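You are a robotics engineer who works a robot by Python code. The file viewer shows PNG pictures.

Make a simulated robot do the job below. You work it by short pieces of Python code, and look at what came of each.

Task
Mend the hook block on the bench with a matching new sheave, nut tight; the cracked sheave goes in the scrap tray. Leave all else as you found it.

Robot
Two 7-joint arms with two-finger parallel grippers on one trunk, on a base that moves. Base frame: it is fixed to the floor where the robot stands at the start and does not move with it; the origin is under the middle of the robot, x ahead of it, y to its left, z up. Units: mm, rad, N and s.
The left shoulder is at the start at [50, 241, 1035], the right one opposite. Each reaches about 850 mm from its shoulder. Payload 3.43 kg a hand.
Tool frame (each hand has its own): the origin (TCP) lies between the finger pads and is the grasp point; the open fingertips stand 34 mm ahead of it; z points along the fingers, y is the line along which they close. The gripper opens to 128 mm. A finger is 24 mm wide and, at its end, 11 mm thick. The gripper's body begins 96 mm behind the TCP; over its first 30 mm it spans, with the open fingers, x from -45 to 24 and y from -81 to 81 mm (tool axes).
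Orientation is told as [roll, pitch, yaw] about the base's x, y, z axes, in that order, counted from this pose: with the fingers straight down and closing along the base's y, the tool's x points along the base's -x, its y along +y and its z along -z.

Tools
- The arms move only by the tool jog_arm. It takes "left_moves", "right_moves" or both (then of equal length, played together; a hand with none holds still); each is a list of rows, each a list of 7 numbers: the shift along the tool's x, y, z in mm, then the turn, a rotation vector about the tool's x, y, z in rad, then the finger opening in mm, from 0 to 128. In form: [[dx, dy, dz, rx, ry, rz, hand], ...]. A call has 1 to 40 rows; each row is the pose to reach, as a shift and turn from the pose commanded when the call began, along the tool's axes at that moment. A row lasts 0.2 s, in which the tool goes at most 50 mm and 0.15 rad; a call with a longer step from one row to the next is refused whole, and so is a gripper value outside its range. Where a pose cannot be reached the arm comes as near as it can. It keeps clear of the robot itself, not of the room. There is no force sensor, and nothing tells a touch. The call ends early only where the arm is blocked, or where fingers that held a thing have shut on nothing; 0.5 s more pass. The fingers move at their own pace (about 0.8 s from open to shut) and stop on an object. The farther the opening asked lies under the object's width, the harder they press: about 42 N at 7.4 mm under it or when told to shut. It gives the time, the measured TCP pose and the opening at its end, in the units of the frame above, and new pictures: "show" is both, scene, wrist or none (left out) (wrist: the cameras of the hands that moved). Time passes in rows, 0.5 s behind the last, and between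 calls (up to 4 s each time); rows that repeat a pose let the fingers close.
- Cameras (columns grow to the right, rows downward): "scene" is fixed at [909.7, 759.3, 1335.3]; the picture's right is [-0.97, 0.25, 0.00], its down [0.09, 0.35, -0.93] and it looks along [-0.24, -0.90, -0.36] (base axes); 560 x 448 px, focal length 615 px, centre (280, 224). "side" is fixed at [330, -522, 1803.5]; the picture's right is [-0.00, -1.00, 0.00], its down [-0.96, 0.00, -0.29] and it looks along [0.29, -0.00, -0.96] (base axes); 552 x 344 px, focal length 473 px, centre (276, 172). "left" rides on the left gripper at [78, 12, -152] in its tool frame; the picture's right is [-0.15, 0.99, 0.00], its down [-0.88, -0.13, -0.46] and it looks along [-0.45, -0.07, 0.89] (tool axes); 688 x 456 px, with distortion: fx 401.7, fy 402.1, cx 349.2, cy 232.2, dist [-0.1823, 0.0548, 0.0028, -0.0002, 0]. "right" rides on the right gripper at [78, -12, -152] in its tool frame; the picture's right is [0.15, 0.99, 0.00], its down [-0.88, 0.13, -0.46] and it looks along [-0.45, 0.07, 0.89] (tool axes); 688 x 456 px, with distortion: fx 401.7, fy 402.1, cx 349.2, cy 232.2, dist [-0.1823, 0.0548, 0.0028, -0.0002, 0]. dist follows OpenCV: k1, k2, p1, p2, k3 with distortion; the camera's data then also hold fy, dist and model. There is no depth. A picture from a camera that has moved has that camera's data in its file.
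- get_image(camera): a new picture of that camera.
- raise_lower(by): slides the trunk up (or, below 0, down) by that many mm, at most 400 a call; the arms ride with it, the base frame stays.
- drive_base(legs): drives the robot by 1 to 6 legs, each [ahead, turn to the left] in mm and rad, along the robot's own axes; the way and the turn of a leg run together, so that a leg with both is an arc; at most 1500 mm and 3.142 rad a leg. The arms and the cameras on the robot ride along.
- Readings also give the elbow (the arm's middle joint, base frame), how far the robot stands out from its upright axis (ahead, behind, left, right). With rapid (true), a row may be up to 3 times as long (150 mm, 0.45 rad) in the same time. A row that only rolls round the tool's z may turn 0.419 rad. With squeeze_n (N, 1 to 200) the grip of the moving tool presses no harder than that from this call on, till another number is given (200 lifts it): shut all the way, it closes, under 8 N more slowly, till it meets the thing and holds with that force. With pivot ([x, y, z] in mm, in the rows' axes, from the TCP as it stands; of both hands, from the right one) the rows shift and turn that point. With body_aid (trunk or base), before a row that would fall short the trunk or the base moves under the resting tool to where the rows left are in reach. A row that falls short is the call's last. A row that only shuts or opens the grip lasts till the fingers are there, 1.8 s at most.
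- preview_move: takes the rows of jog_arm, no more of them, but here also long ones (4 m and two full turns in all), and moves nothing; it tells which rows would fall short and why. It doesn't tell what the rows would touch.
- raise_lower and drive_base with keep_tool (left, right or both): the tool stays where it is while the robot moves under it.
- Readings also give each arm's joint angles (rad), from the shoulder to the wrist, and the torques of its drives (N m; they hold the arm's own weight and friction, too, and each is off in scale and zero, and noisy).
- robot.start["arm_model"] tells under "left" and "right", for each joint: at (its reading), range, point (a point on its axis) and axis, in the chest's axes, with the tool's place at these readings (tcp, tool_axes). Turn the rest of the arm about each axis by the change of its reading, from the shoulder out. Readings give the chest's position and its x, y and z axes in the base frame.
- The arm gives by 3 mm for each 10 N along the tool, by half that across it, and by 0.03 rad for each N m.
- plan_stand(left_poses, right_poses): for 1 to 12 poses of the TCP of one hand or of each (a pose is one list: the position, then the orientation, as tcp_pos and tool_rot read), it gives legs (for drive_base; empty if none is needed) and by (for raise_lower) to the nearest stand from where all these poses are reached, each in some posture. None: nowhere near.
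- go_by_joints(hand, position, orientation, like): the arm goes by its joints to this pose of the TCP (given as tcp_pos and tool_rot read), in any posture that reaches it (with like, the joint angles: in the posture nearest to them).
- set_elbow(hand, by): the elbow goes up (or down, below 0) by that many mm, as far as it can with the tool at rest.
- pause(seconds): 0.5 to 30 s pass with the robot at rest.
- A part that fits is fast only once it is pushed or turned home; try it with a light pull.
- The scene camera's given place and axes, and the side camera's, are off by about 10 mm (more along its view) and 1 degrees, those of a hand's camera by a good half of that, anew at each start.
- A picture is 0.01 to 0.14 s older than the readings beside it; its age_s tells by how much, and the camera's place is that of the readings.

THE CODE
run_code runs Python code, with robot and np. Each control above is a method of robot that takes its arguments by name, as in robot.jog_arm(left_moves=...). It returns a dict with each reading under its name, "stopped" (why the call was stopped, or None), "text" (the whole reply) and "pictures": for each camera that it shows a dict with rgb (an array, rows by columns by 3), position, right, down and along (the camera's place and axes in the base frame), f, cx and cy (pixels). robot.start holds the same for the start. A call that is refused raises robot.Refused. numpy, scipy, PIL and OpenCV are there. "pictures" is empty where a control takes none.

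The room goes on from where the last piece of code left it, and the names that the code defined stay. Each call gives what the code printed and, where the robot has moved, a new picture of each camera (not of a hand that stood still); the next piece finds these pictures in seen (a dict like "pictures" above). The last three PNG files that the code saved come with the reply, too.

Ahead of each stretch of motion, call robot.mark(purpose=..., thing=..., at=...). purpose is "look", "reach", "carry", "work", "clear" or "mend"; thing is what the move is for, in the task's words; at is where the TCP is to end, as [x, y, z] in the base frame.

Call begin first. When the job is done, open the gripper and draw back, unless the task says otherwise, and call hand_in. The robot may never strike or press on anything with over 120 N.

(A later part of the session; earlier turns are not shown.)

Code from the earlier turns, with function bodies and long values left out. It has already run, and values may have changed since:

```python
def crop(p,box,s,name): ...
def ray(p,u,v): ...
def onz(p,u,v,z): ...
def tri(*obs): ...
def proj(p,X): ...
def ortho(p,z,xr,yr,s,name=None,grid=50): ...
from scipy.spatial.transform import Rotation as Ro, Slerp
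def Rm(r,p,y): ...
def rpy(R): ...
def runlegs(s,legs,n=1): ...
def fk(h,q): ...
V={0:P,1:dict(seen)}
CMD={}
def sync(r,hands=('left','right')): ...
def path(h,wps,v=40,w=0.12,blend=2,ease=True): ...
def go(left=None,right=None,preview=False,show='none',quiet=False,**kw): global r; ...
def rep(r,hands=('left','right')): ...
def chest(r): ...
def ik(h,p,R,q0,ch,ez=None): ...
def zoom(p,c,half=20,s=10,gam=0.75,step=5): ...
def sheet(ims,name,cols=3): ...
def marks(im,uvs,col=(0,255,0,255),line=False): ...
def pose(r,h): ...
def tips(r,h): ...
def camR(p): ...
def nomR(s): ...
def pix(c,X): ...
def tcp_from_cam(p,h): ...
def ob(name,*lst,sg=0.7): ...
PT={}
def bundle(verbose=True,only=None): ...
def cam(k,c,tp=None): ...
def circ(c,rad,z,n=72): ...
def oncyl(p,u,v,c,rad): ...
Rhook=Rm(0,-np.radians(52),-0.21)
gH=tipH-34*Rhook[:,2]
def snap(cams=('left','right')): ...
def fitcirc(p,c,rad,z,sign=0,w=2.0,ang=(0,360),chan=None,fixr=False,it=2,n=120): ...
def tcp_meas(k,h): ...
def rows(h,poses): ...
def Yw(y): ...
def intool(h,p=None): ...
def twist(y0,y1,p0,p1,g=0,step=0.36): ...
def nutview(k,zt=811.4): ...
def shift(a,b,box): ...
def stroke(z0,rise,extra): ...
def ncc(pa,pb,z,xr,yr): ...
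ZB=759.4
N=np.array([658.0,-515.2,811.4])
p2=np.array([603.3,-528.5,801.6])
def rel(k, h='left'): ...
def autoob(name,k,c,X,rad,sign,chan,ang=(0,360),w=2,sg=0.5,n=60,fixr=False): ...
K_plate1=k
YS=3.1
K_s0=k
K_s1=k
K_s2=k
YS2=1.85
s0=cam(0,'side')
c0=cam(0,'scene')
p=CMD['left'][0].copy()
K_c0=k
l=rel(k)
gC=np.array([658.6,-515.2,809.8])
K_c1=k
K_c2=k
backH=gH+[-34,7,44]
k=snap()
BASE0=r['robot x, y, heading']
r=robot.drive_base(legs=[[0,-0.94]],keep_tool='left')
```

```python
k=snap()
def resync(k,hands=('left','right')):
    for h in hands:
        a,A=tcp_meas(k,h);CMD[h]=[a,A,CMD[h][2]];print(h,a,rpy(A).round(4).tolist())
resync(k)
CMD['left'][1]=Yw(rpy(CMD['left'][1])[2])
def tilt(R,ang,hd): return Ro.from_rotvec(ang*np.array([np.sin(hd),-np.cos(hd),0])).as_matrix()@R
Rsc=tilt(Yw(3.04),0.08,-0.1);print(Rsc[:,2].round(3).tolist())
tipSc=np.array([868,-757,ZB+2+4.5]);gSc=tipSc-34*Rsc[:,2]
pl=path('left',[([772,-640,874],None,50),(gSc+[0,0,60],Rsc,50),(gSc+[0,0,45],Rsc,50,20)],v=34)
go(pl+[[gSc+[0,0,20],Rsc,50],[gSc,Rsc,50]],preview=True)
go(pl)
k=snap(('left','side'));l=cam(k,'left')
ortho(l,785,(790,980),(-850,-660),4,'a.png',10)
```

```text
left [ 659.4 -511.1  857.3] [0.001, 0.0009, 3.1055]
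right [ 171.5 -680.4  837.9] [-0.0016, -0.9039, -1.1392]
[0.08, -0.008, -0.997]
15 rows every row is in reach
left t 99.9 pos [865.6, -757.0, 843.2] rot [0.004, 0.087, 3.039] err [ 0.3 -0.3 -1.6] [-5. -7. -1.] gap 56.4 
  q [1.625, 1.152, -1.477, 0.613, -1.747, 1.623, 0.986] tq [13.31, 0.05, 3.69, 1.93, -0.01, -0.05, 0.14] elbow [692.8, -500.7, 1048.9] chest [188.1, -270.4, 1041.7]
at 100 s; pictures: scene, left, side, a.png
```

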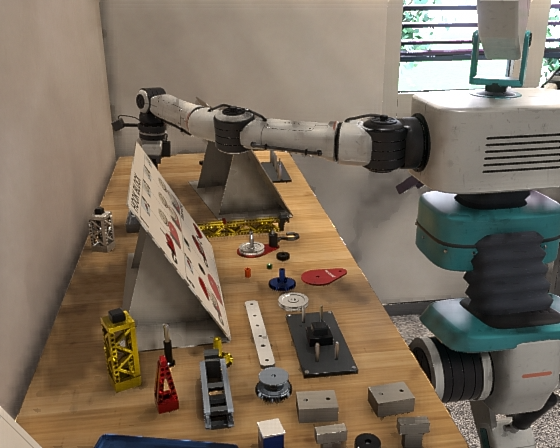

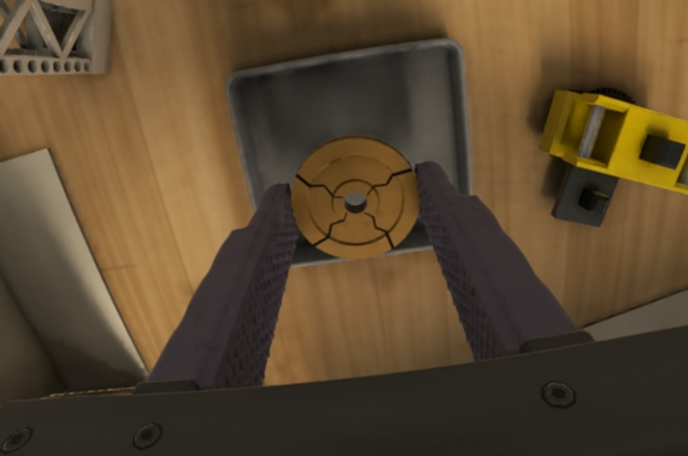

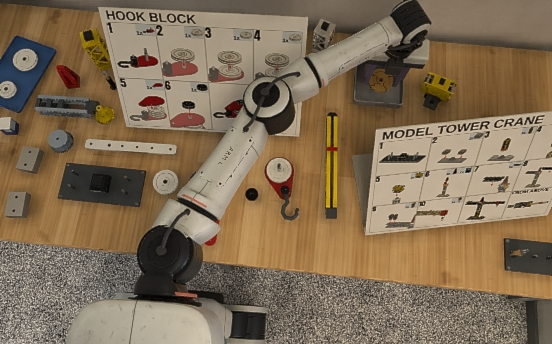

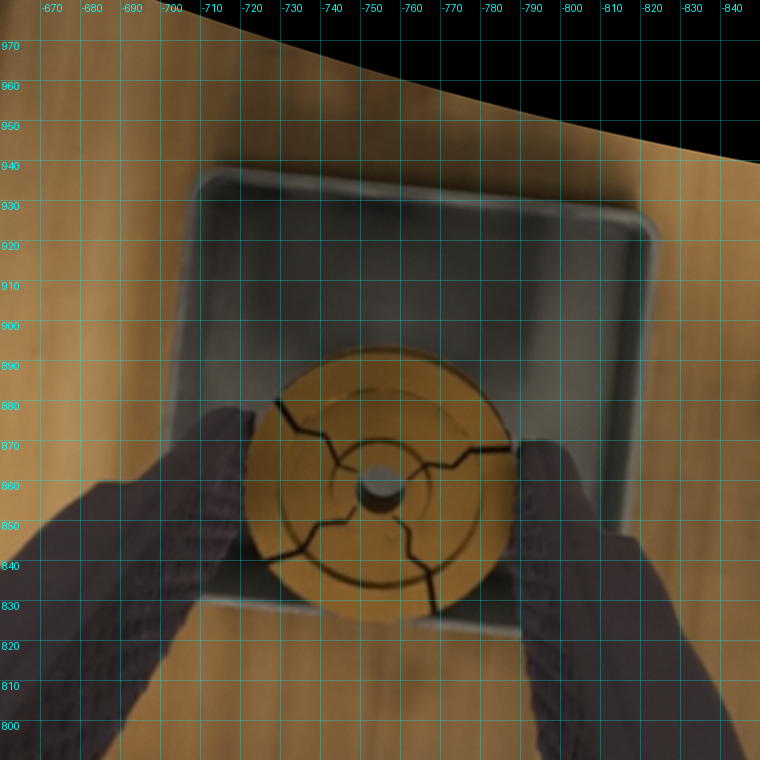

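```python
tipSc=np.array([870,-759.5,767.7]);gSc=tipSc-34*Rsc[:,2]
go(path('left',[(gSc+[0,0,10],None,50),(gSc,None,50,6)],v=18))
robot.mark(purpose="clear",thing="cracked sheave",at=[700,-555,880])
go([[gSc,Rsc,66]],quiet=True)
go(path('left',[(gSc+[0,0,30],None,66,18),(gSc+[-8,6,68],None,68)],v=25))
k=snap(('left','side'))
```

```text
left t 101.5 pos [866.7, -760.5, 802.9] rot [0.004, 0.087, 3.039] err [-0.6 -1.3  1.3] [-5. -7. -1.] gap 56.4 
  q [1.517, 1.143, -1.47, 0.59, -1.696, 1.532, 0.981] tq [12.78, 1.46, 3.42, 1.52, 0.04, -0.21, -0.02] elbow [688.0, -501.7, 1032.5] chest [188.1, -270.4, 1041.7]
left t 104.0 pos [858.9, -753.1, 870.6] rot [0.004, 0.087, 3.039] err [-0.4  0.1  1. ] [-5. -7. -1.] gap 66.6 
  q [1.681, 1.175, -1.461, 0.672, -1.784, 1.688, 1.014] tq [13.32, -0.6, 3.68, 2.28, -0.03, 0.05, 0.01] elbow [691.8, -491.9, 1057.6] chest [188.1, -270.4, 1041.7]
at 104 s; pictures: scene, left, side
```

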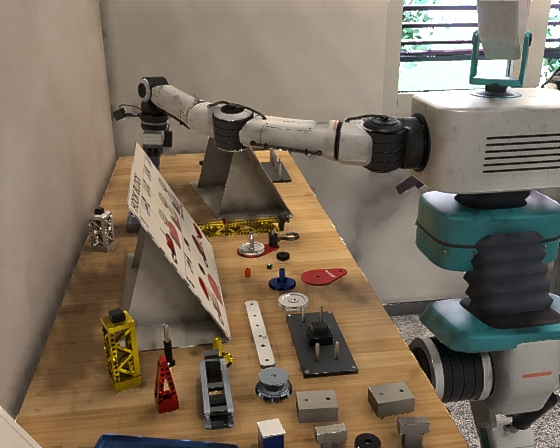

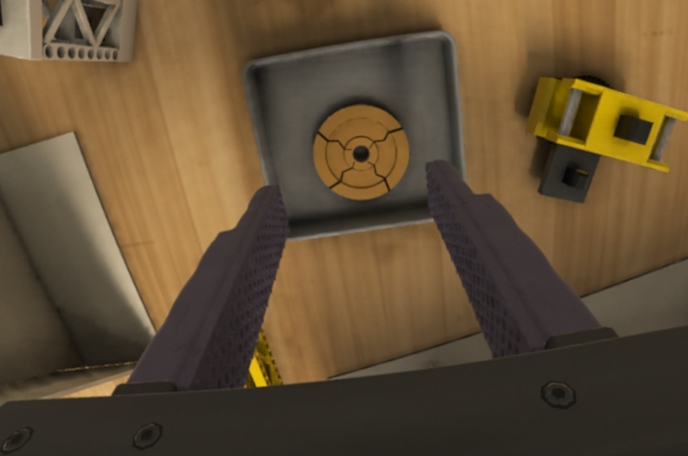

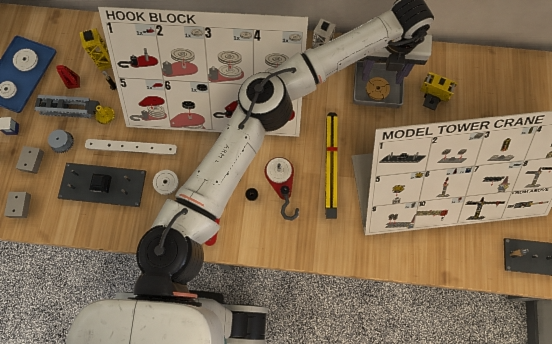

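```python
robot.mark(purpose="clear",thing="cracked sheave",at=[662,-520,925])
pl=path('left',[([772,-640,900],None,72),([662,-520,925],Yw(2.75),74)],v=44)
go(pl)
k=snap();K_bot=k
zoom(V[k]['left'],(355,160),(70,70),6,step=10,gam=1).save('a.png')
robot.mark(purpose="reach",thing="new sheave",at=[950,130,800])
r=robot.drive_base(legs=[[0,0.92]])
print(r['text'])
k=snap();resync(k)
```

```text
left t 106.5 pos [662.1, -521.0, 923.9] rot [0.003, 0.004, 2.749] err [ 0.1 -1.  -1.1] [-4. -3. -1.] gap 74.4 
  q [1.484, 2.007, -1.075, 2.162, -1.3, 1.888, 1.454] tq [0.98, 1.63, 5.87, 0.37, 0.22, 0.06, 0.04] elbow [718.7, -239.2, 1063.6] chest [188.1, -270.5, 1041.7]
time_s: 109.3
left_tcp_pos: [672.6, -43.8, 925.2]
left_tool_rot: [0.003, 0.003, -2.609]
left_finger_gap: 74.4
left_joint angles: [1.484, 2.009, -1.073, 2.164, -1.297, 1.888, 1.456]
left_joint torques: [0.28, 2.02, 6.62, 0.61, 0.12, 0.18, 0.07]
left_elbow: [485.4, 172.8, 1061.5]
right_tcp_pos: [506.1, -531.1, 838.5]
right_tool_rot: [-0.001, -0.904, -0.215]
right_finger_gap: 64.7
right_joint angles: [1.763, 0.396, -1.972, 2.386, -2.641, 1.286, -1.344]
right_joint torques: [11.7, 0.98, 4.9, 0.36, -0.92, 0.15, -0.02]
right_elbow: [219.3, -752.6, 1088.8]
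trunk travel left (down, up): [-212.0, 189.0]
robot x, y, heading: [188.7, -268.8, -0.714]
stands out: [461.0, 280.0, 589.0, 413.0]
chest position: [188.0, -270.6, 1041.6]
chest axes: [[0.7561, -0.6545, -0.0001], [0.6545, 0.7561, 0.0002], [0.0, -0.0002, 1.0]]
left [672.3 -43.2 924.2] [0.0035, 0.003, -2.6087]
right [ 505.3 -531.2  838.1] [-0.0019, -0.9041, -0.2147]
at 109 s; pictures: scene, right, left, side, a.png
```

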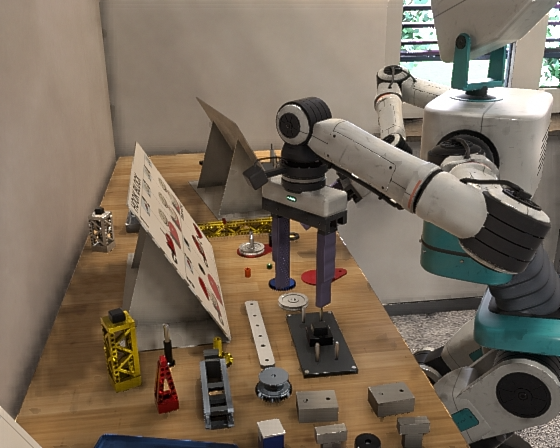

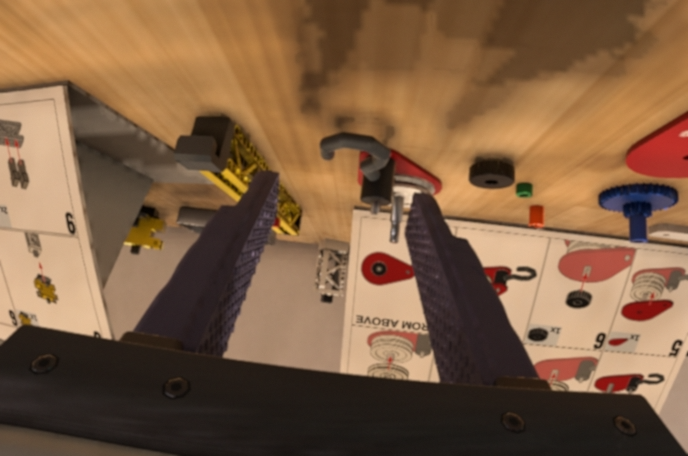

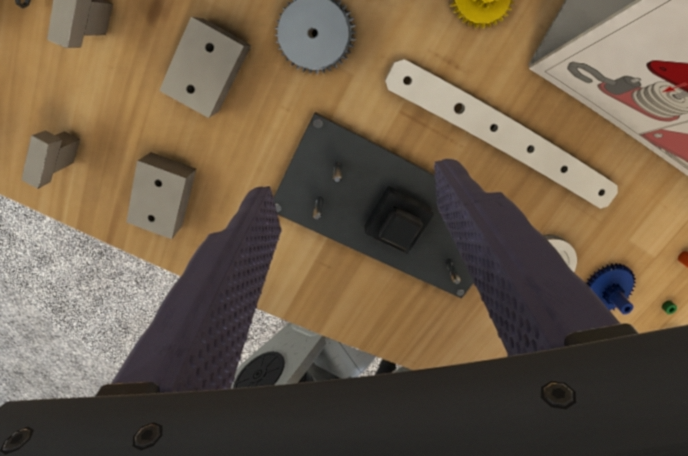

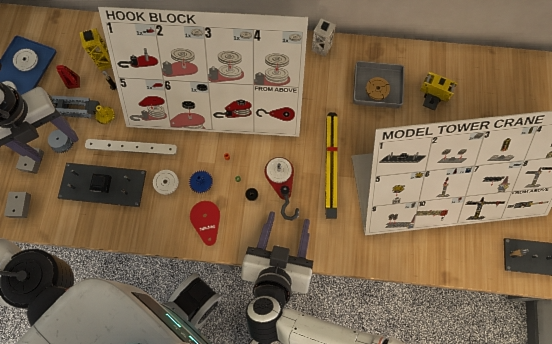

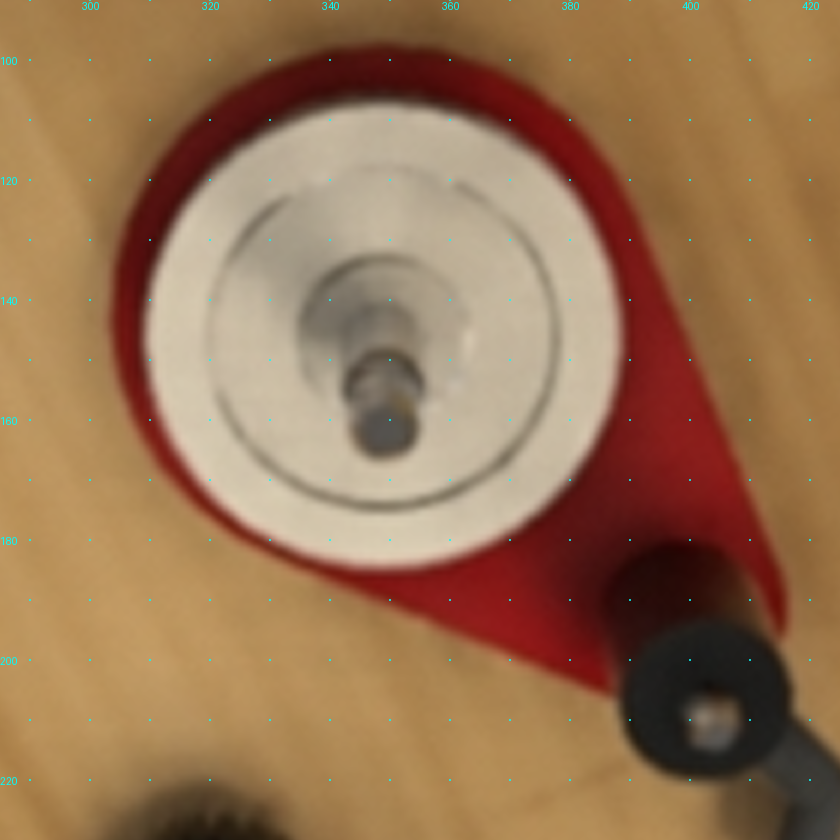

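```python
K_rview=k
print('tower top',tri((s0,87.5,35),(c0,116,313)),'A top',tri((s0,60,67),(c0,162,357)),'post',tri((s0,104.5,72),(c0,166,324)))
CMD['left'][1]=Yw(rpy(CMD['left'][1])[2])
Rn=tilt(Yw(0.42+np.pi),0.10,0.42)
tipN=np.array([952,130,764.]);gNw=tipN-34*Rn[:,2]
pl=path('left',[([850,85,915],Rn,76),(gNw+[-14,-6,75],Rn,76)],v=40)
go(pl+[[gNw+[-7,-3,40],Rn,76],[gNw,Rn,76]],preview=True)
go(pl)
k=snap(('left','side'));K_n0=k;l=cam(k,'left')
ortho(l,772,(780,1060),(20,300),3.5,'a.png',20)
```

```text
tower top (array([953.2, -73. , 880.1]), [np.float64(2.4), np.float64(2.4)]) A top (array([893.4,   0.7, 839.7]), [np.float64(2.5), np.float64(2.5)]) post (array([ 881.4, -103.6,  833.4]), [np.float64(0.9), np.float64(0.9)])
13 rows every row is in reach
left t 112.5 pos [936.1, 121.3, 873.4] rot [0.0, 0.102, -2.72] err [ 1.2 -1.3  0.6] [ 1. -2.  2.] gap 74.4 
  q [1.222, 1.447, -0.777, 0.738, -1.976, 1.74, 0.353] tq [7.95, 6.29, 4.13, 2.36, -0.03, -0.04, 0.1] elbow [625.2, 74.7, 1038.5] chest [188.1, -270.4, 1042.1]
at 113 s; pictures: scene, left, side, a.png
```

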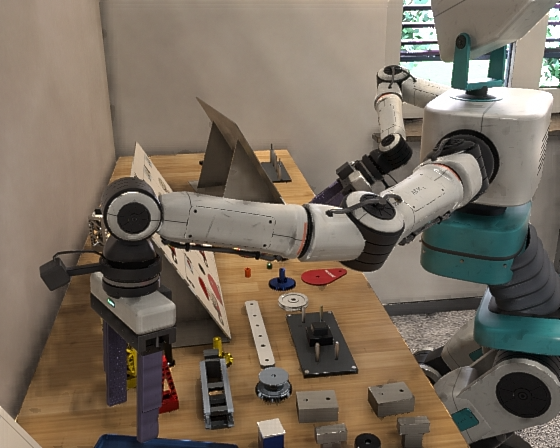

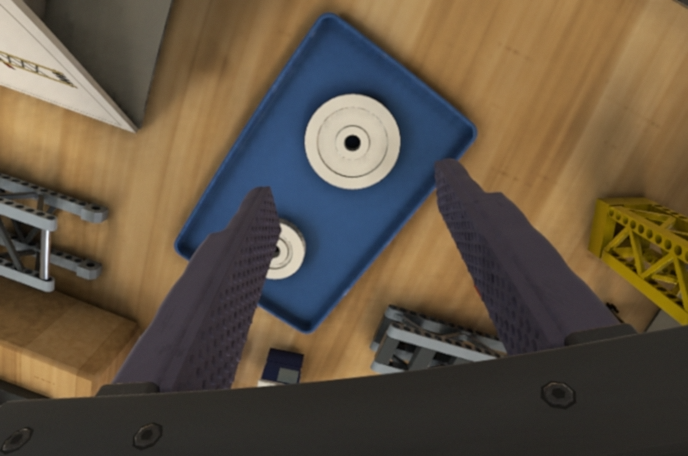

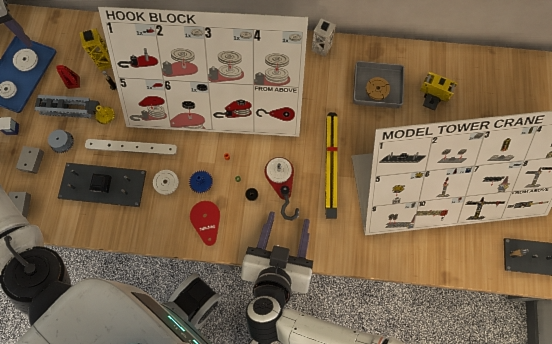

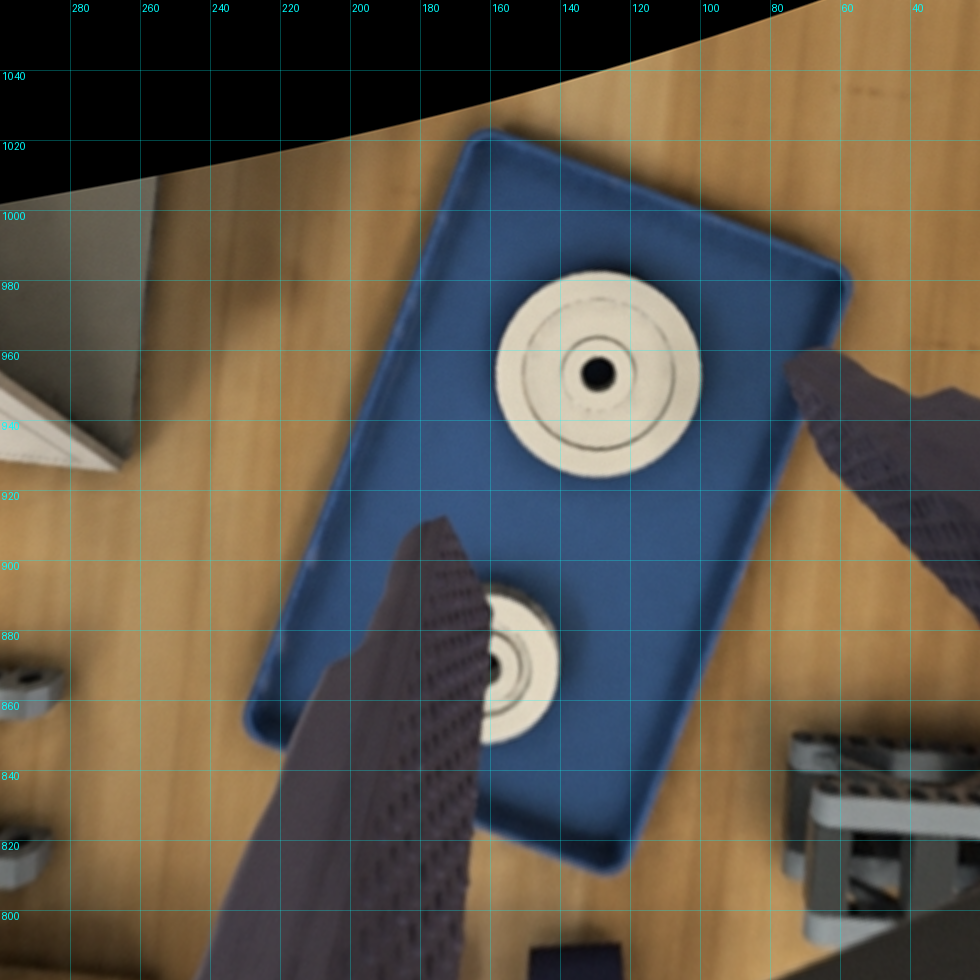

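```python
for z in (769,771,773,775):
    print(z,fitcirc(l,[953.5,129.5],29,z,-1,chan=[0,1,0],w=2,it=3),fitcirc(l,[953.5,129.5],5,z,1,chan=[0,1,0],w=2,it=3),fitcirc(l,[870,162],22,z,-1,chan=[0,1,0],w=3,it=3,ang=(185,330)))
l19=cam(K_s1,'left');l19['rgb']=V[K_s2]['left']['rgb']
print('top sheave',fitcirc(l19,N,29,793,-1,chan=[0,1,0],w=2,it=3,ang=(120,240)),fitcirc(l19,N,5,793,1,chan=[0,0,1],w=2,it=3))
for j in (K_c0,K_c2): print('on bench',fitcirc(cam(j,'left'),[631,-249],29,ZB+9.8,-1,chan=[0,0,1],w=2,it=3,ang=(130,300)))
print(fitcirc(cam(K_s0,'left'),N,29,793,-1,chan=[0,1,0],w=2,it=3))
print(fitcirc(cam(K_bot,'left'),N,29,773.3,-1,chan=[0,1,0],w=3,it=3))
sheet([zoom(l,(352,142),60,7,step=10,gam=1),zoom(s0,(20,72),30,14)],'a.png')
print(tri((l,352.7,143),(s0,24,58.5)))
```

```text
769 [952.75, 129.04, 29.65, 0.05] [952.7, 129.04, 4.95, 0.05] [867.53, 162.11, 21.44, 0.07]
771 [953.03, 129.1, 29.41, 0.05] [952.99, 129.1, 4.91, 0.05] [868.49, 161.93, 21.28, 0.08]
773 [953.32, 129.16, 29.18, 0.05] [953.27, 129.16, 4.87, 0.05] [869.45, 161.71, 21.09, 0.08]
775 [953.61, 129.22, 28.94, 0.05] [953.56, 129.22, 4.83, 0.05] [870.44, 161.53, 20.94, 0.08]
top sheave [657.41, -514.78, 28.82, 0.05] [657.59, -514.7, 5.1, 0.0]
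on bench [630.8, -250.78, 28.96, 0.09]
on bench [630.31, -250.56, 29.13, 0.09]
[657.44, -515.16, 29.17, 0.05]
[657.88, -515.41, 29.31, 0.07]
(array([952.9, 129.4, 775.2]), [np.float64(0.9), np.float64(0.9)])
at 113 s; pictures: a.png
```

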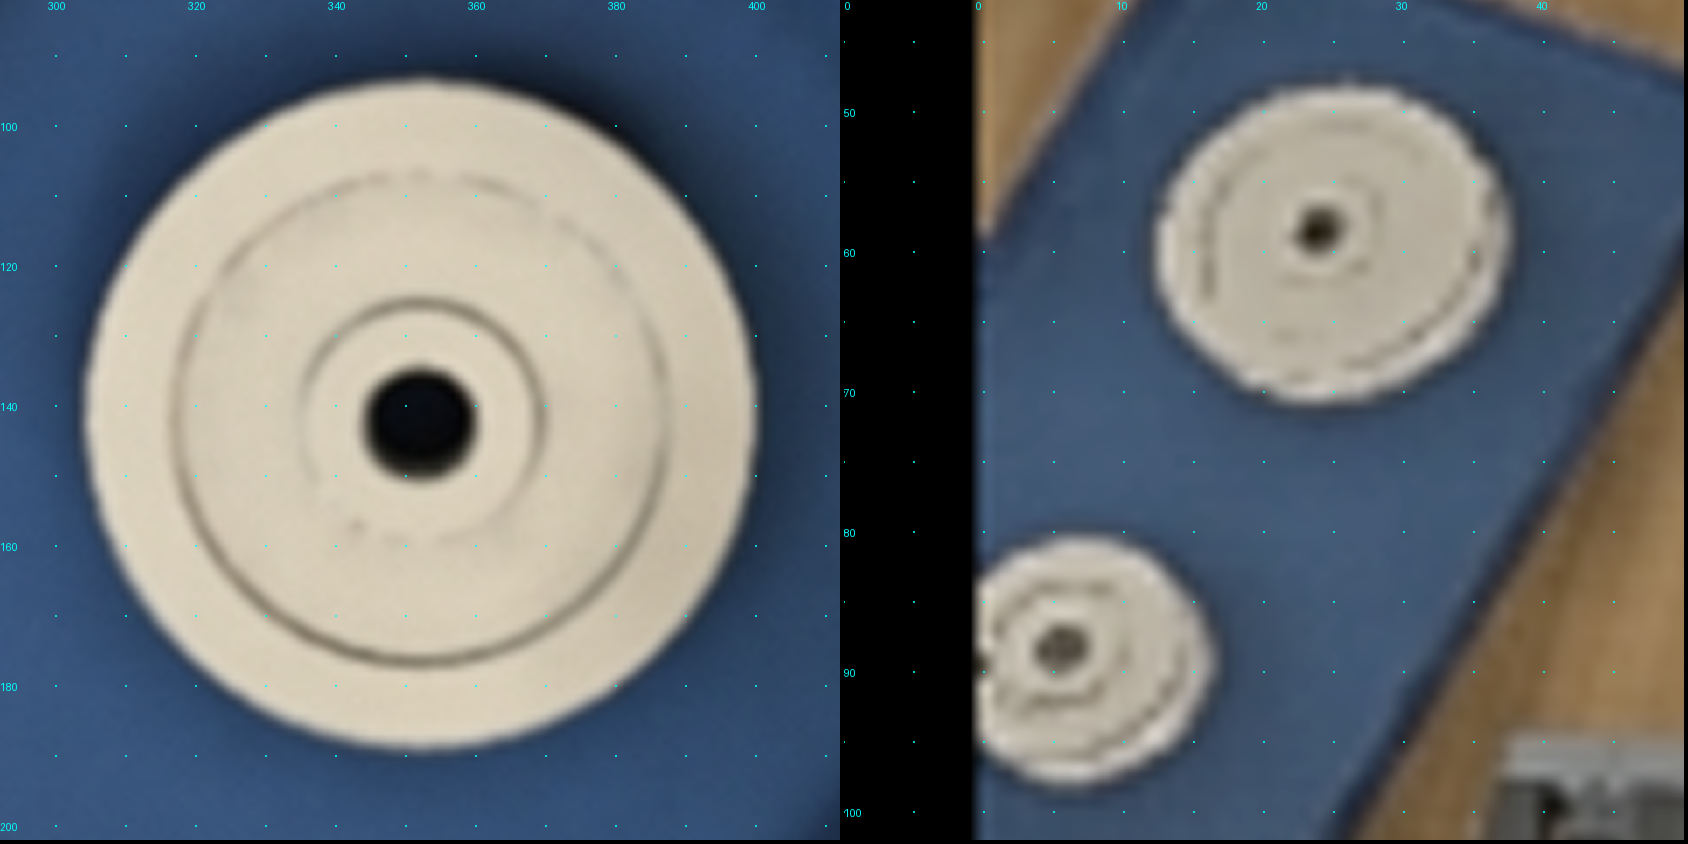

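```python
TN=0.08
Rn=tilt(Yw(0.2+np.pi),TN,0.2)
print(tcp_meas(k,'left')[0]-CMD['left'][0])
tipN=np.array([953.0,129.6,764.4]);gNw=tipN-34*Rn[:,2]
robot.mark(purpose="reach",thing="new sheave",at=gNw.tolist())
pl=path('left',[(gNw+[0,0,28],Rn,70),(gNw+[0,0,8],Rn,68,14),(gNw,Rn,68,6)],v=25)
go(pl,preview=True);go(pl)
k=snap(('left',));K_n1=k;l=cam(k,'left');a,A=tcp_meas(k,'left');print('tip',a+34*A[:,2],A[:,2].round(4).tolist())
for z in (771,772,773): print(z,fitcirc(l,[953.2,129.1],29,z,-1,chan=[0,1,0],w=2,it=3,ang=(110,275)),fitcirc(l,[953.2,129.1],5,z,1,chan=[0,1,0],w=2,it=3))
```

```text
[ 0.8 -0.7 -0. ]
7 rows every row is in reach
left t 114.2 pos [952.2, 128.3, 799.4] rot [0.005, 0.082, -2.944] err [ 1.9 -0.8  1.1] [-4. -3. -3.] gap 68.3 
  q [1.136, 1.339, -0.792, 0.49, -1.925, 1.566, 0.009] tq [8.35, 6.93, 2.97, 2.41, 0.03, -0.1, 0.05] elbow [639.8, 49.3, 1020.4] chest [188.1, -270.4, 1042.1]
tip [954.6 128.6 765. ] [0.0817, 0.0114, -0.9966]
771 [952.81, 129.34, 29.53, 0.01] [952.68, 129.36, 5.13, 0.0]
772 [953.14, 129.35, 29.36, 0.05] [953.01, 129.37, 5.1, 0.0]
773 [953.47, 129.37, 29.19, 0.05] [953.33, 129.39, 5.07, 0.0]
at 114 s; pictures: scene, left, side
```

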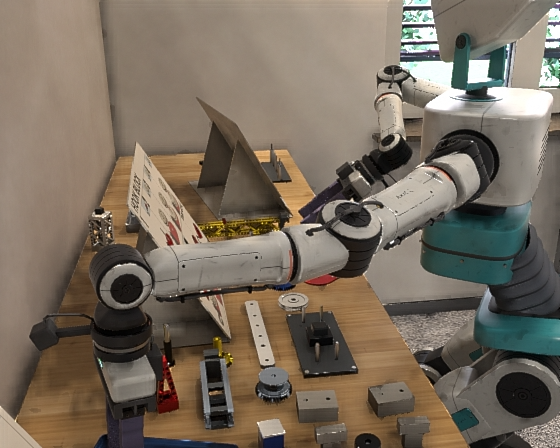

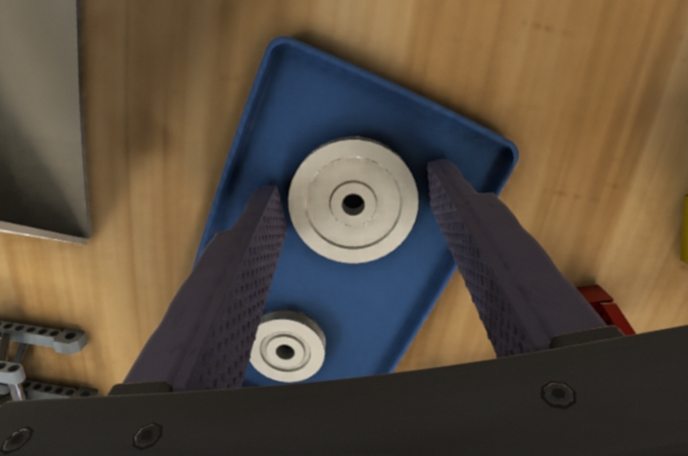

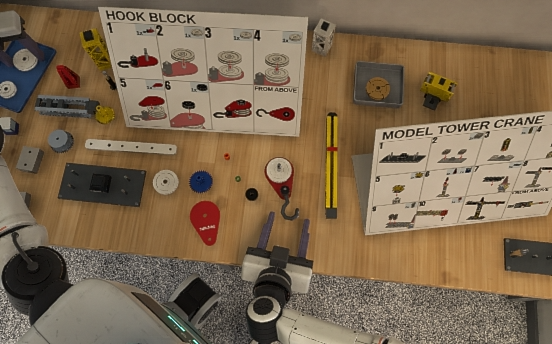

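```python
gNw=gNw+[-1.0,0.6,-0.3]
go([[gNw,Rn,62],[gNw,Rn,0],[gNw,Rn,0]])
k=snap(('left',));K_n2=k;l=cam(k,'left');a,A=tcp_meas(k,'left');print('tip',a+34*A[:,2],A[:,2].round(4).tolist())
f=fitcirc(l,[953.2,129.1],5,772.6,1,chan=[0,1,0],w=2,it=3);print(f)
cN=A.T@(np.array([f[0],f[1],772.6])-a);nN=A.T@[0,0,1];print('in hand',cN.round(2).tolist(),nN.round(4).tolist())
assert 54<r['left_finger_gap']<59
Rp=tilt(Yw(YS),TN+0.002,YS-np.pi)
seatN=np.array([658.3,-515.2,783.2])-Rp@cN
robot.mark(purpose="carry",thing="new sheave",at=seatN.tolist())
pl=path('left',[(gNw+[0,0,16],Rn,0,12),(gNw+[-15,-6,75],Rn,0,30),([800,50,905],Rn,0),([690,-170,900],Rp,0),(seatN+[0,20,62],Rp,0),(seatN+[0,0,52],Rp,0,15)],v=44)
go(pl,preview=True);go(pl)
k=snap();K_n3=k
print(shift(V[K_n2]['left'],V[k]['left'],(325,215,390,253)))
sheet([zoom(V[j]['left'],(355,185),(75,90),3.5,step=10,gam=1) for j in(K_n2,k)]+[zoom(V[k]['right'],(392,230),(50,52),6,step=10)],'a.png')
```

```text
left t 115.5 pos [952.6, 128.9, 799.3] rot [0.004, 0.082, -2.944] err [ 3.3 -0.8  1.3] [-4. -3. -3.] gap 56.1 
  q [1.122, 1.347, -0.791, 0.503, -1.915, 1.564, 0.014] tq [8.05, 7.66, 2.63, 2.61, 0.15, -0.08, 0.07] elbow [641.0, 52.3, 1017.2] chest [188.1, -270.4, 1042.1]
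tip [953.9 129.7 764.9] [0.0817, 0.0131, -0.9966]
[953.73, 129.66, 5.06, 0.0]
in hand [0.51, 0.03, 26.29] [0.0827, 0.0032, -0.9966]
24 rows every row is in reach
left t 120.6 pos [657.3, -515.7, 863.6] rot [-0.003, 0.081, 3.099] err [ 1.7 -0.6  2.2] [ 3.  1. -1.] gap 56.1 
  q [1.59, 0.449, -1.419, 1.508, -1.646, 1.747, 1.719] tq [18.38, 1.76, 7.61, 1.49, -0.11, -0.05, 0.12] elbow [677.5, -220.5, 1046.9] chest [188.1, -270.4, 1041.8]
(0.0, 0.0, 0.977)
at 121 s; pictures: scene, left, side, a.png
```

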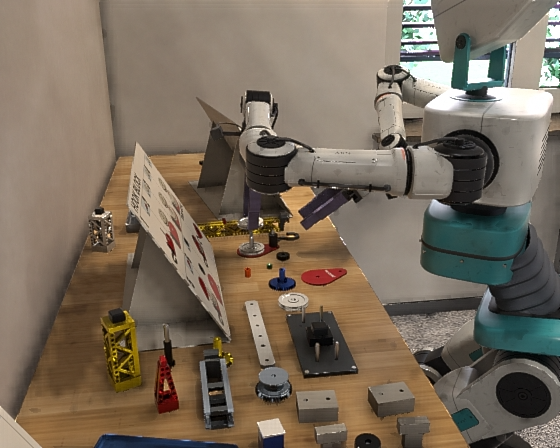

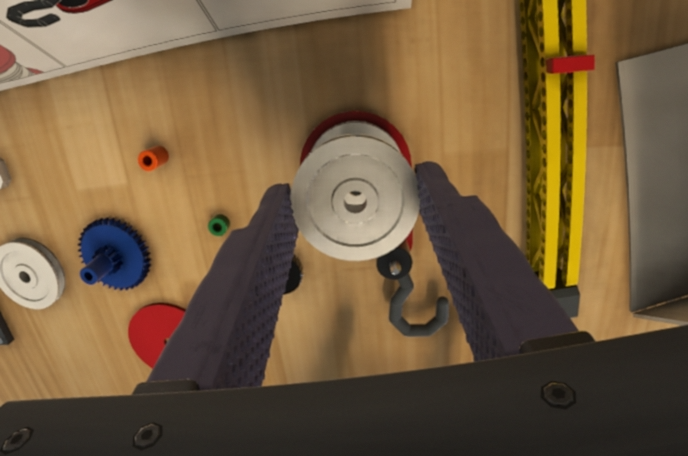

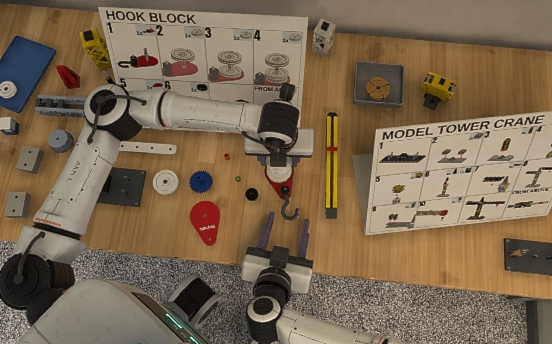

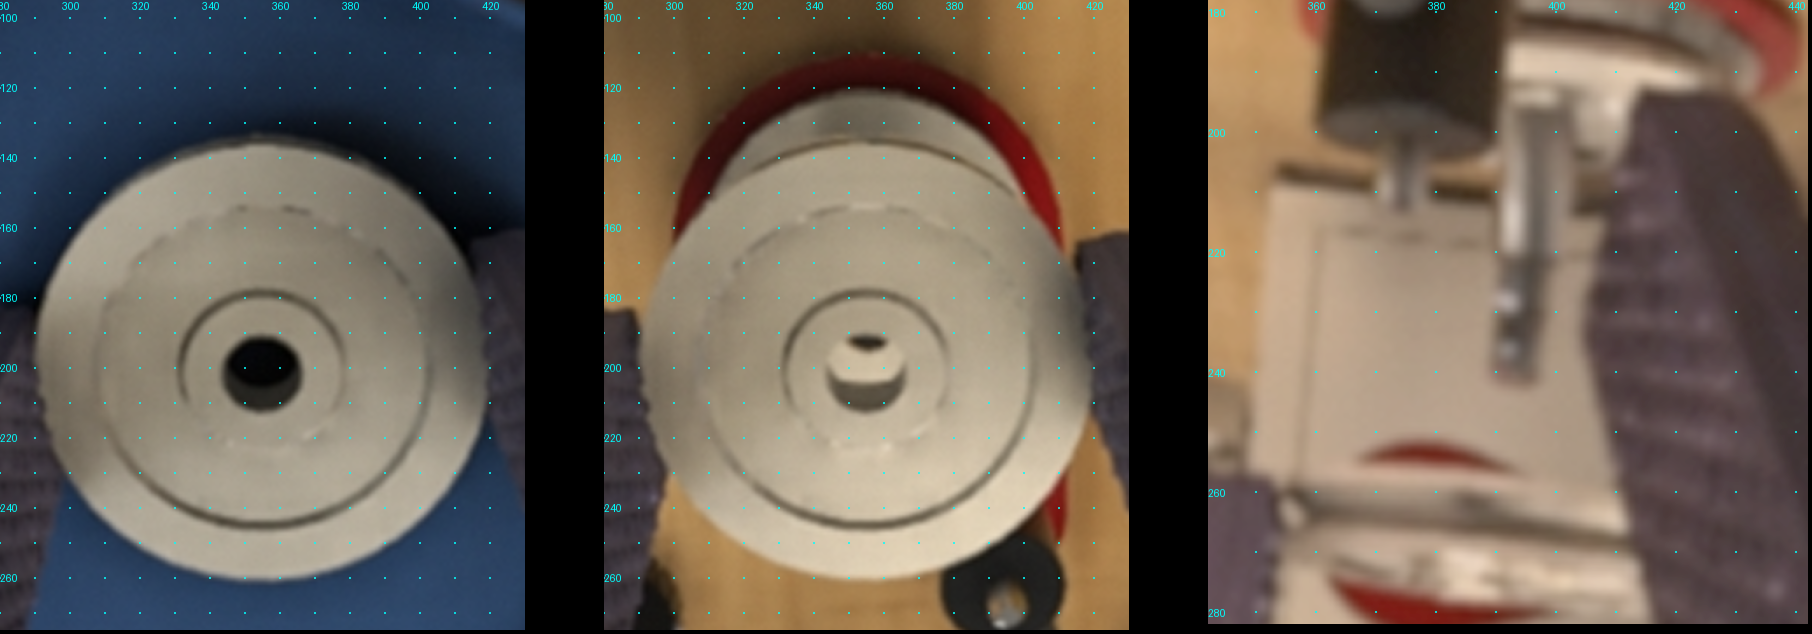

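```python
LM={'green':(PT['green'],2.9,1,[0,1,0],(0,360)),'orange':(PT['orange'],2.9,1,[1,0,0],(0,360))}
for j in (13,K_plate1,K_s0,K_s1,K_s2,K_c0,K_c1,K_c2,K_bot,k):
    l=cam(j,'left')
    print(j,[fitcirc(l,X,rad,X[2],sg,chan=ch_,ang=an,w=1.6,it=3,n=48)[:3] for X,rad,sg,ch_,an in LM.values()],'spacer',fitcirc(l,p2,10,793.4,1,chan=[1,0,0],ang=[(50,170),(240,320)],w=2,it=3)[:3],'plate',fitcirc(l,N,34.7,763.4,-1,chan=[.5,-1,0],ang=[(-85,85)],w=2,it=3)[:3])
l=cam(k,'left');a,A=tcp_meas(k,'left')
print('bottom sheave',fitcirc(l,N,29.1,773.3,-1,chan=[0,1,0],w=2,it=3,ang=(-55,55),fixr=True))
print('held',a+A@cN,'normal',(A@nN).round(4).tolist(),'cmd',CMD['left'][0]+CMD['left'][1]@cN)
rr=cam(k,'right');print('pin by right',oncyl(rr,393,241,N,0.),proj(rr,[658,-515.2,810.9]))
```

```text
13 [[638.13, -418.87, 3.01], [691.91, -392.04, 3.1]] spacer [605.67, -529.06, 9.59] plate [658.84, -515.0, 34.17]
14 [[638.58, -418.63, 3.06], [692.22, -391.71, 3.13]] spacer [605.0, -529.12, 9.07] plate [658.62, -514.88, 34.59]
17 [[637.76, -418.56, 2.99], [691.55, -391.71, 3.03]] spacer [603.76, -528.26, 10.68] plate [658.07, -515.2, 34.49]
18 [[637.83, -418.81, 2.94], [691.41, -392.07, 3.04]] spacer [604.5, -528.09, 10.7] plate [658.44, -514.91, 34.23]
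19 [[637.51, -418.28, 3.04], [691.29, -391.45, 3.01]] spacer [603.43, -528.03, 10.61] plate [658.11, -514.89, 34.46]
21 [[638.38, -418.51, 2.92], [691.83, -391.94, 3.02]] spacer [604.49, -528.01, 10.72] plate [658.46, -514.99, 34.42]
22 [[638.06, -418.45, 3.03], [691.71, -391.63, 3.08]] spacer [603.99, -528.2, 10.66] plate [658.61, -515.12, 34.29]
23 [[637.53, -418.91, 2.96], [691.22, -392.13, 2.98]] spacer [603.31, -528.32, 10.76] plate [657.87, -515.39, 34.43]
28 [[636.76, -417.88, 2.56], [691.95, -391.95, 2.9]] spacer [603.66, -528.48, 10.68] plate [658.18, -515.56, 34.5]
33 [[638.76, -418.84, 3.02], [692.47, -392.08, 3.01]] spacer [604.47, -528.35, 10.7] plate [659.04, -515.45, 34.38]
bottom sheave [658.91, -515.5, 29.1, 0.11]
held [ 659.6 -515.5  836.2] normal [-0.0002, -0.0057, 1.0] cmd [ 658.3 -515.2  835.2]
pin by right [ 658.  -515.4  810.1] [[393.1 242. ]]
at 121 s; pictures: none, as the robot has not moved
```

```python
def lmoff(k):
    l=cam(k,'left');f=[fitcirc(l,X,rad,X[2],sg,chan=ch_,ang=an,w=1.6,it=3,n=48)[:2] for X,rad,sg,ch_,an in LM.values()]
    d=np.array(f)-[[638.0,-418.62],[691.65,-391.85]]
    return d.mean(0)
seatN=seatN+[-1.1,0.15,-0.8]
go([[seatN+[0,0,d],Rp,0] for d in(49,44,40.5,38,36,33,29,26)])
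k=snap();a,A=tcp_meas(k,'left');l=cam(k,'left')
print(shift(V[K_n2]['left'],V[k]['left'],(325,225,390,253)),'held',a+A@cN,'pin',np.array([657.6,-515.1])+lmoff(k),fitcirc(l,N,3,810.5,0,w=1.5,it=3))
sheet([zoom(V[k]['left'],(355,205),(35,35),9,step=10,gam=1)]+[zoom(V[k]['right'],(392,230),(50,52),6,step=10)],'a.png')
```

```text
left t 122.5 pos [655.7, -515.7, 835.0] rot [-0.002, 0.081, 3.1] err [ 1.2 -0.8  0.4] [2. 1. 0.] gap 56.1 
  q [1.545, 0.456, -1.44, 1.525, -1.681, 1.703, 1.73] tq [18.73, 1.78, 7.79, 1.44, -0.12, 0.01, 0.08] elbow [678.3, -220.7, 1035.6] chest [188.1, -270.4, 1041.8]
(0.0, 0.0, 0.976) held [ 658.1 -515.1  809. ] pin [ 658.1 -515.3] [657.14, -514.96, 3.79, 0.19]
at 123 s; pictures: scene, left, side, a.png
```

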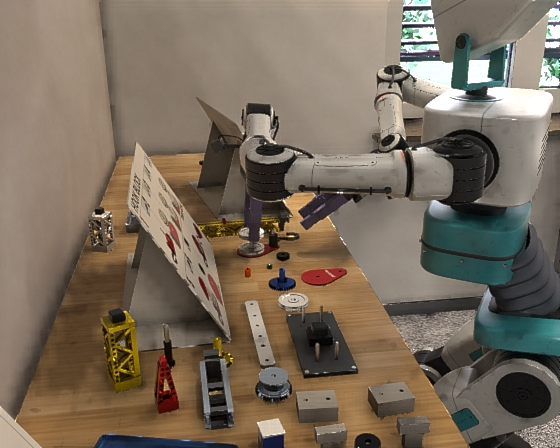

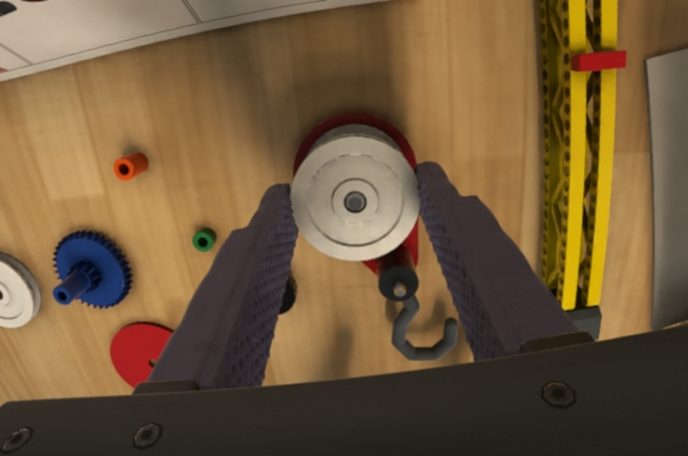

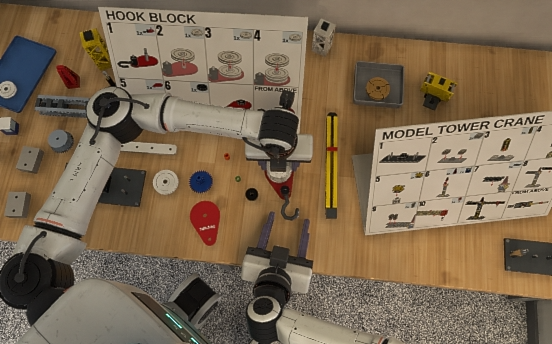

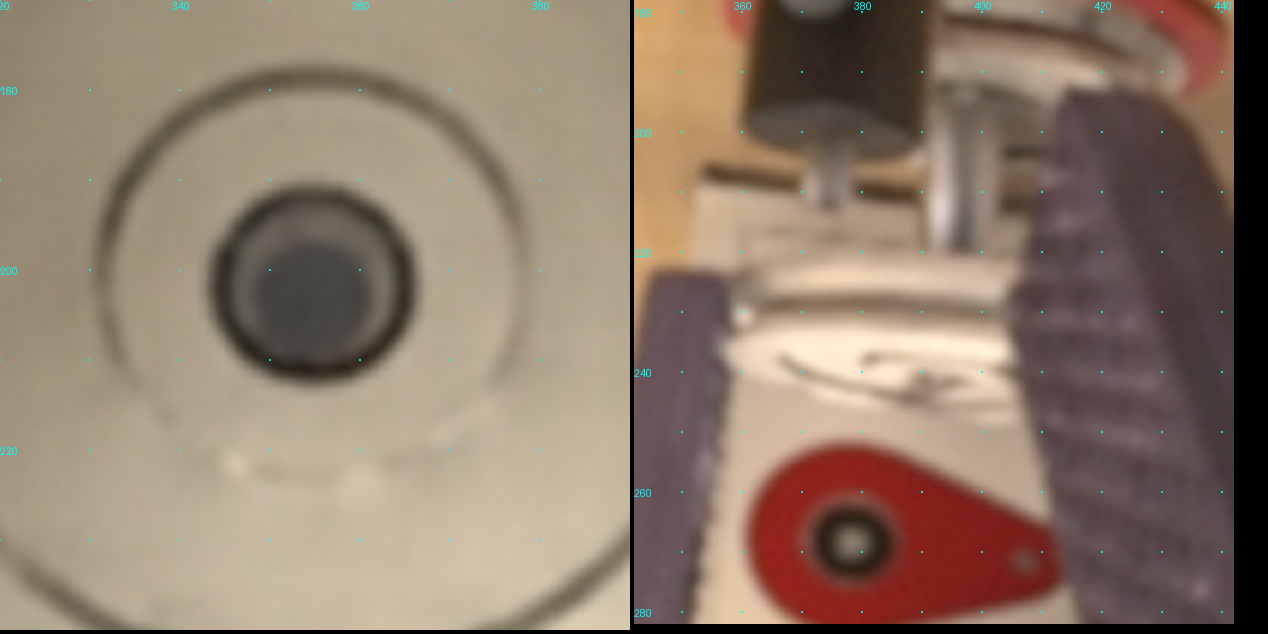

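```python
go([[seatN+[0,0,d],Rp,0] for d in(23.5,21.5,20,18,15)])
k=snap();a,A=tcp_meas(k,'left');print('held',a+A@cN)
if (a+A@cN)[2]<800:
    go([[seatN+[0,0,d],Rp,0] for d in(12,8,4,1.5,0,-0.7)])
    k=snap();a,A=tcp_meas(k,'left');print('held',a+A@cN)
print(shift(V[K_n2]['left'],V[k]['left'],(325,238,390,253)),shift(V[K_n3]['right'],V[k]['right'],(315,125,390,165)))
sheet([zoom(V[k]['left'],(355,205),(70,70),4.5,step=10,gam=1)]+[zoom(V[k]['right'],(392,205),(50,52),6,step=10)],'a.png')
```

```text
left t 123.8 pos [655.8, -515.3, 825.6] rot [-0.002, 0.081, 3.1] err [ 1.3 -0.4  2. ] [2. 1. 0.] gap 56.1 
  q [1.527, 0.456, -1.45, 1.527, -1.695, 1.686, 1.73] tq [18.65, 2.04, 7.8, 1.73, -0.13, -0.04, 0.06] elbow [679.6, -220.5, 1033.0] chest [188.1, -270.4, 1041.8]
held [ 657.9 -515.2  798.7]
left t 125.3 pos [655.7, -515.8, 809.9] rot [-0.002, 0.081, 3.1] err [ 1.2 -0.9  2. ] [2. 1. 0.] gap 56.1 
  q [1.503, 0.457, -1.464, 1.527, -1.716, 1.66, 1.73] tq [18.24, 1.55, 7.14, 1.81, -0.14, 0.0, 0.08] elbow [677.6, -217.9, 1023.6] chest [188.1, -270.4, 1041.8]
held [ 657.7 -515.5  782.9]
(0.0, 0.0, 0.977) (0.25, 0.375, 0.985)
at 125 s; pictures: scene, left, side, a.png
```

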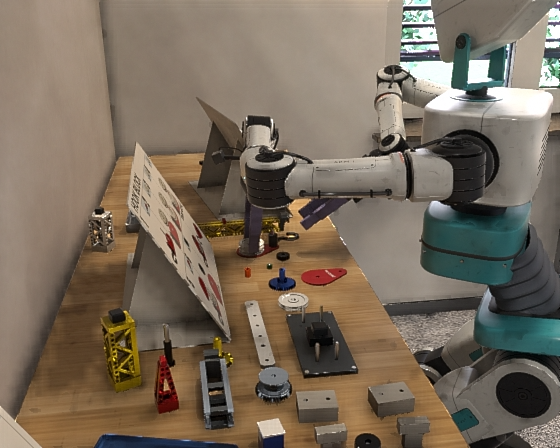

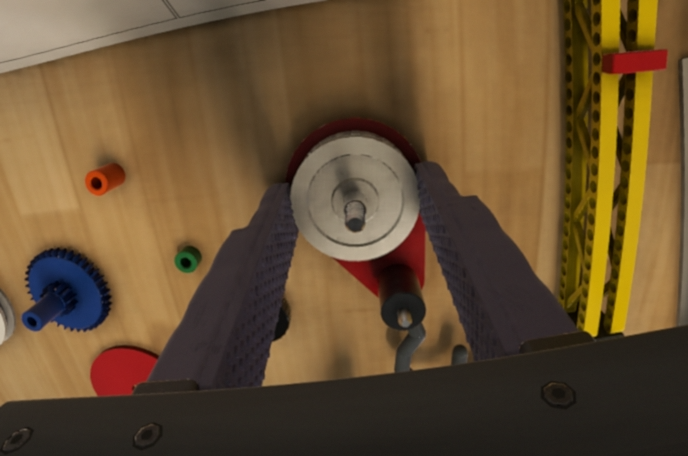

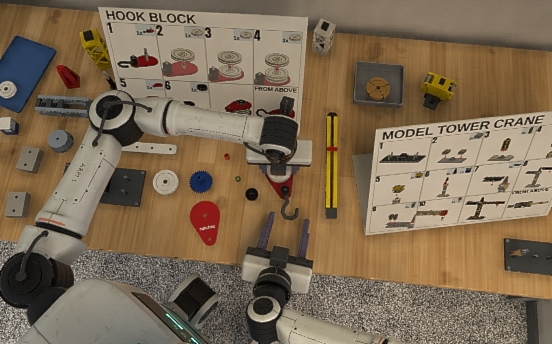

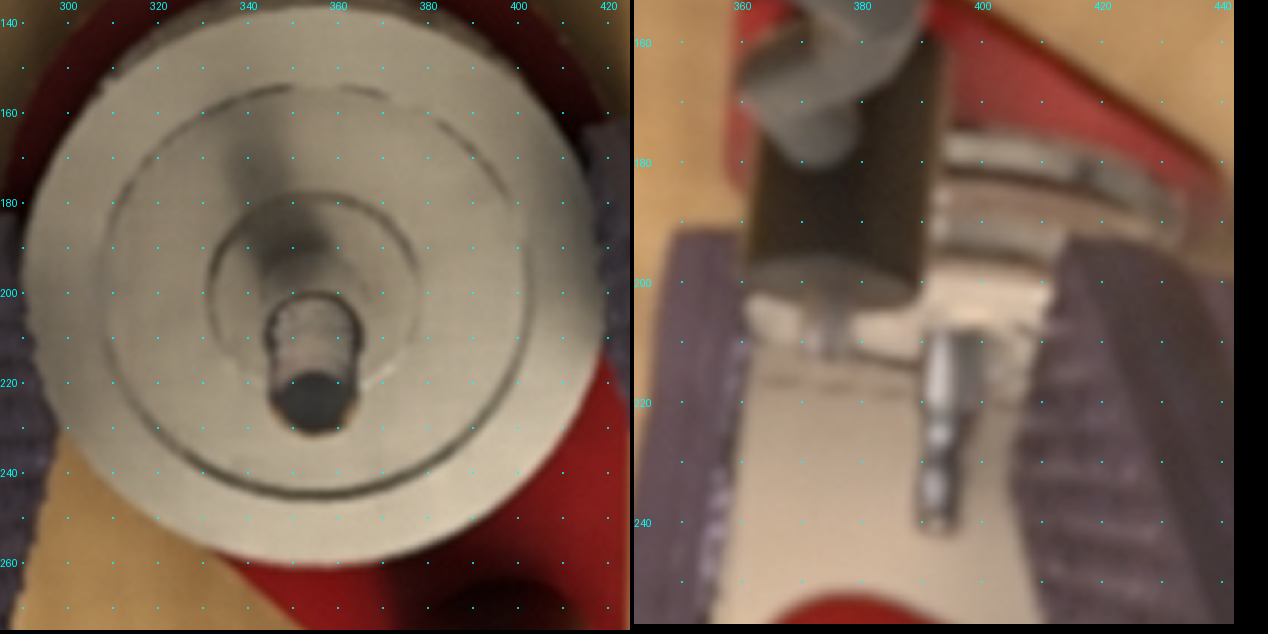

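```python
K_n5=k
CMD['left'][0]=CMD['left'][0]+[1.0,-0.3,1.0]
p=CMD['left'][0].copy()
robot.mark(purpose="clear",thing="new sheave",at=(p+[0,0,50]).tolist())
go([[p,CMD['left'][1],72]],quiet=True)
gS2=np.array([630.8,-250.2,795.2])
robot.mark(purpose="reach",thing="top sheave",at=gS2.tolist())
go(path('left',[(p+[0,0,18],None,72,16),(p+[0,3,52],Yw(YS-0.1),72),(gS2+[2,-18,62],Yw(YS2),72),(gS2+[0,0,36],None,70),(gS2+[0,0,10],None,70,18),(gS2,None,68,7)],v=36,w=0.14))
k=snap();a,A=tcp_meas(k,'left');l=cam(k,'left')
print('tip',a+26*A[:,2],fitcirc(l,gS2,5,ZB+9.8,1,chan=[0,0,1],w=2.5,it=3),fitcirc(l,gS2,29,ZB+9.8,-1,chan=[0,0,1],w=2.5,it=3,ang=(30,180)))
print(shift(V[K_n5]['right'],V[k]['right'],(394,186,410,204)),shift(V[K_n5]['right'],V[k]['right'],(315,125,390,165)))
rr=cam(k,'right');im=zoom(rr,(392,205),(50,52),8,step=10)
marks(im,proj(rr,circ([658,-515.3],29,783.2)),line=True,col=(0,255,0,120));im.save('a.png')
```

```text
left t 129.8 pos [632.1, -250.6, 796.0] rot [0.0, 0.002, 1.852] err [ 1.3 -0.4  0.8] [-2. -1.  2.] gap 69.4 
  q [1.328, 1.356, -1.349, 2.323, -1.62, 1.592, 0.384] tq [8.67, 3.6, 6.19, 1.71, 0.07, -0.05, 0.03] elbow [643.2, 51.6, 1023.3] chest [188.1, -270.4, 1041.8]
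tip [ 631.6 -250.9  769.1] [630.6, -249.64, 5.12, 0.0] [630.64, -249.68, 29.15, 0.04]
(1.75, -0.25, 0.941) (0.0, 0.0, 0.998)
at 130 s; pictures: scene, left, side, a.png
```

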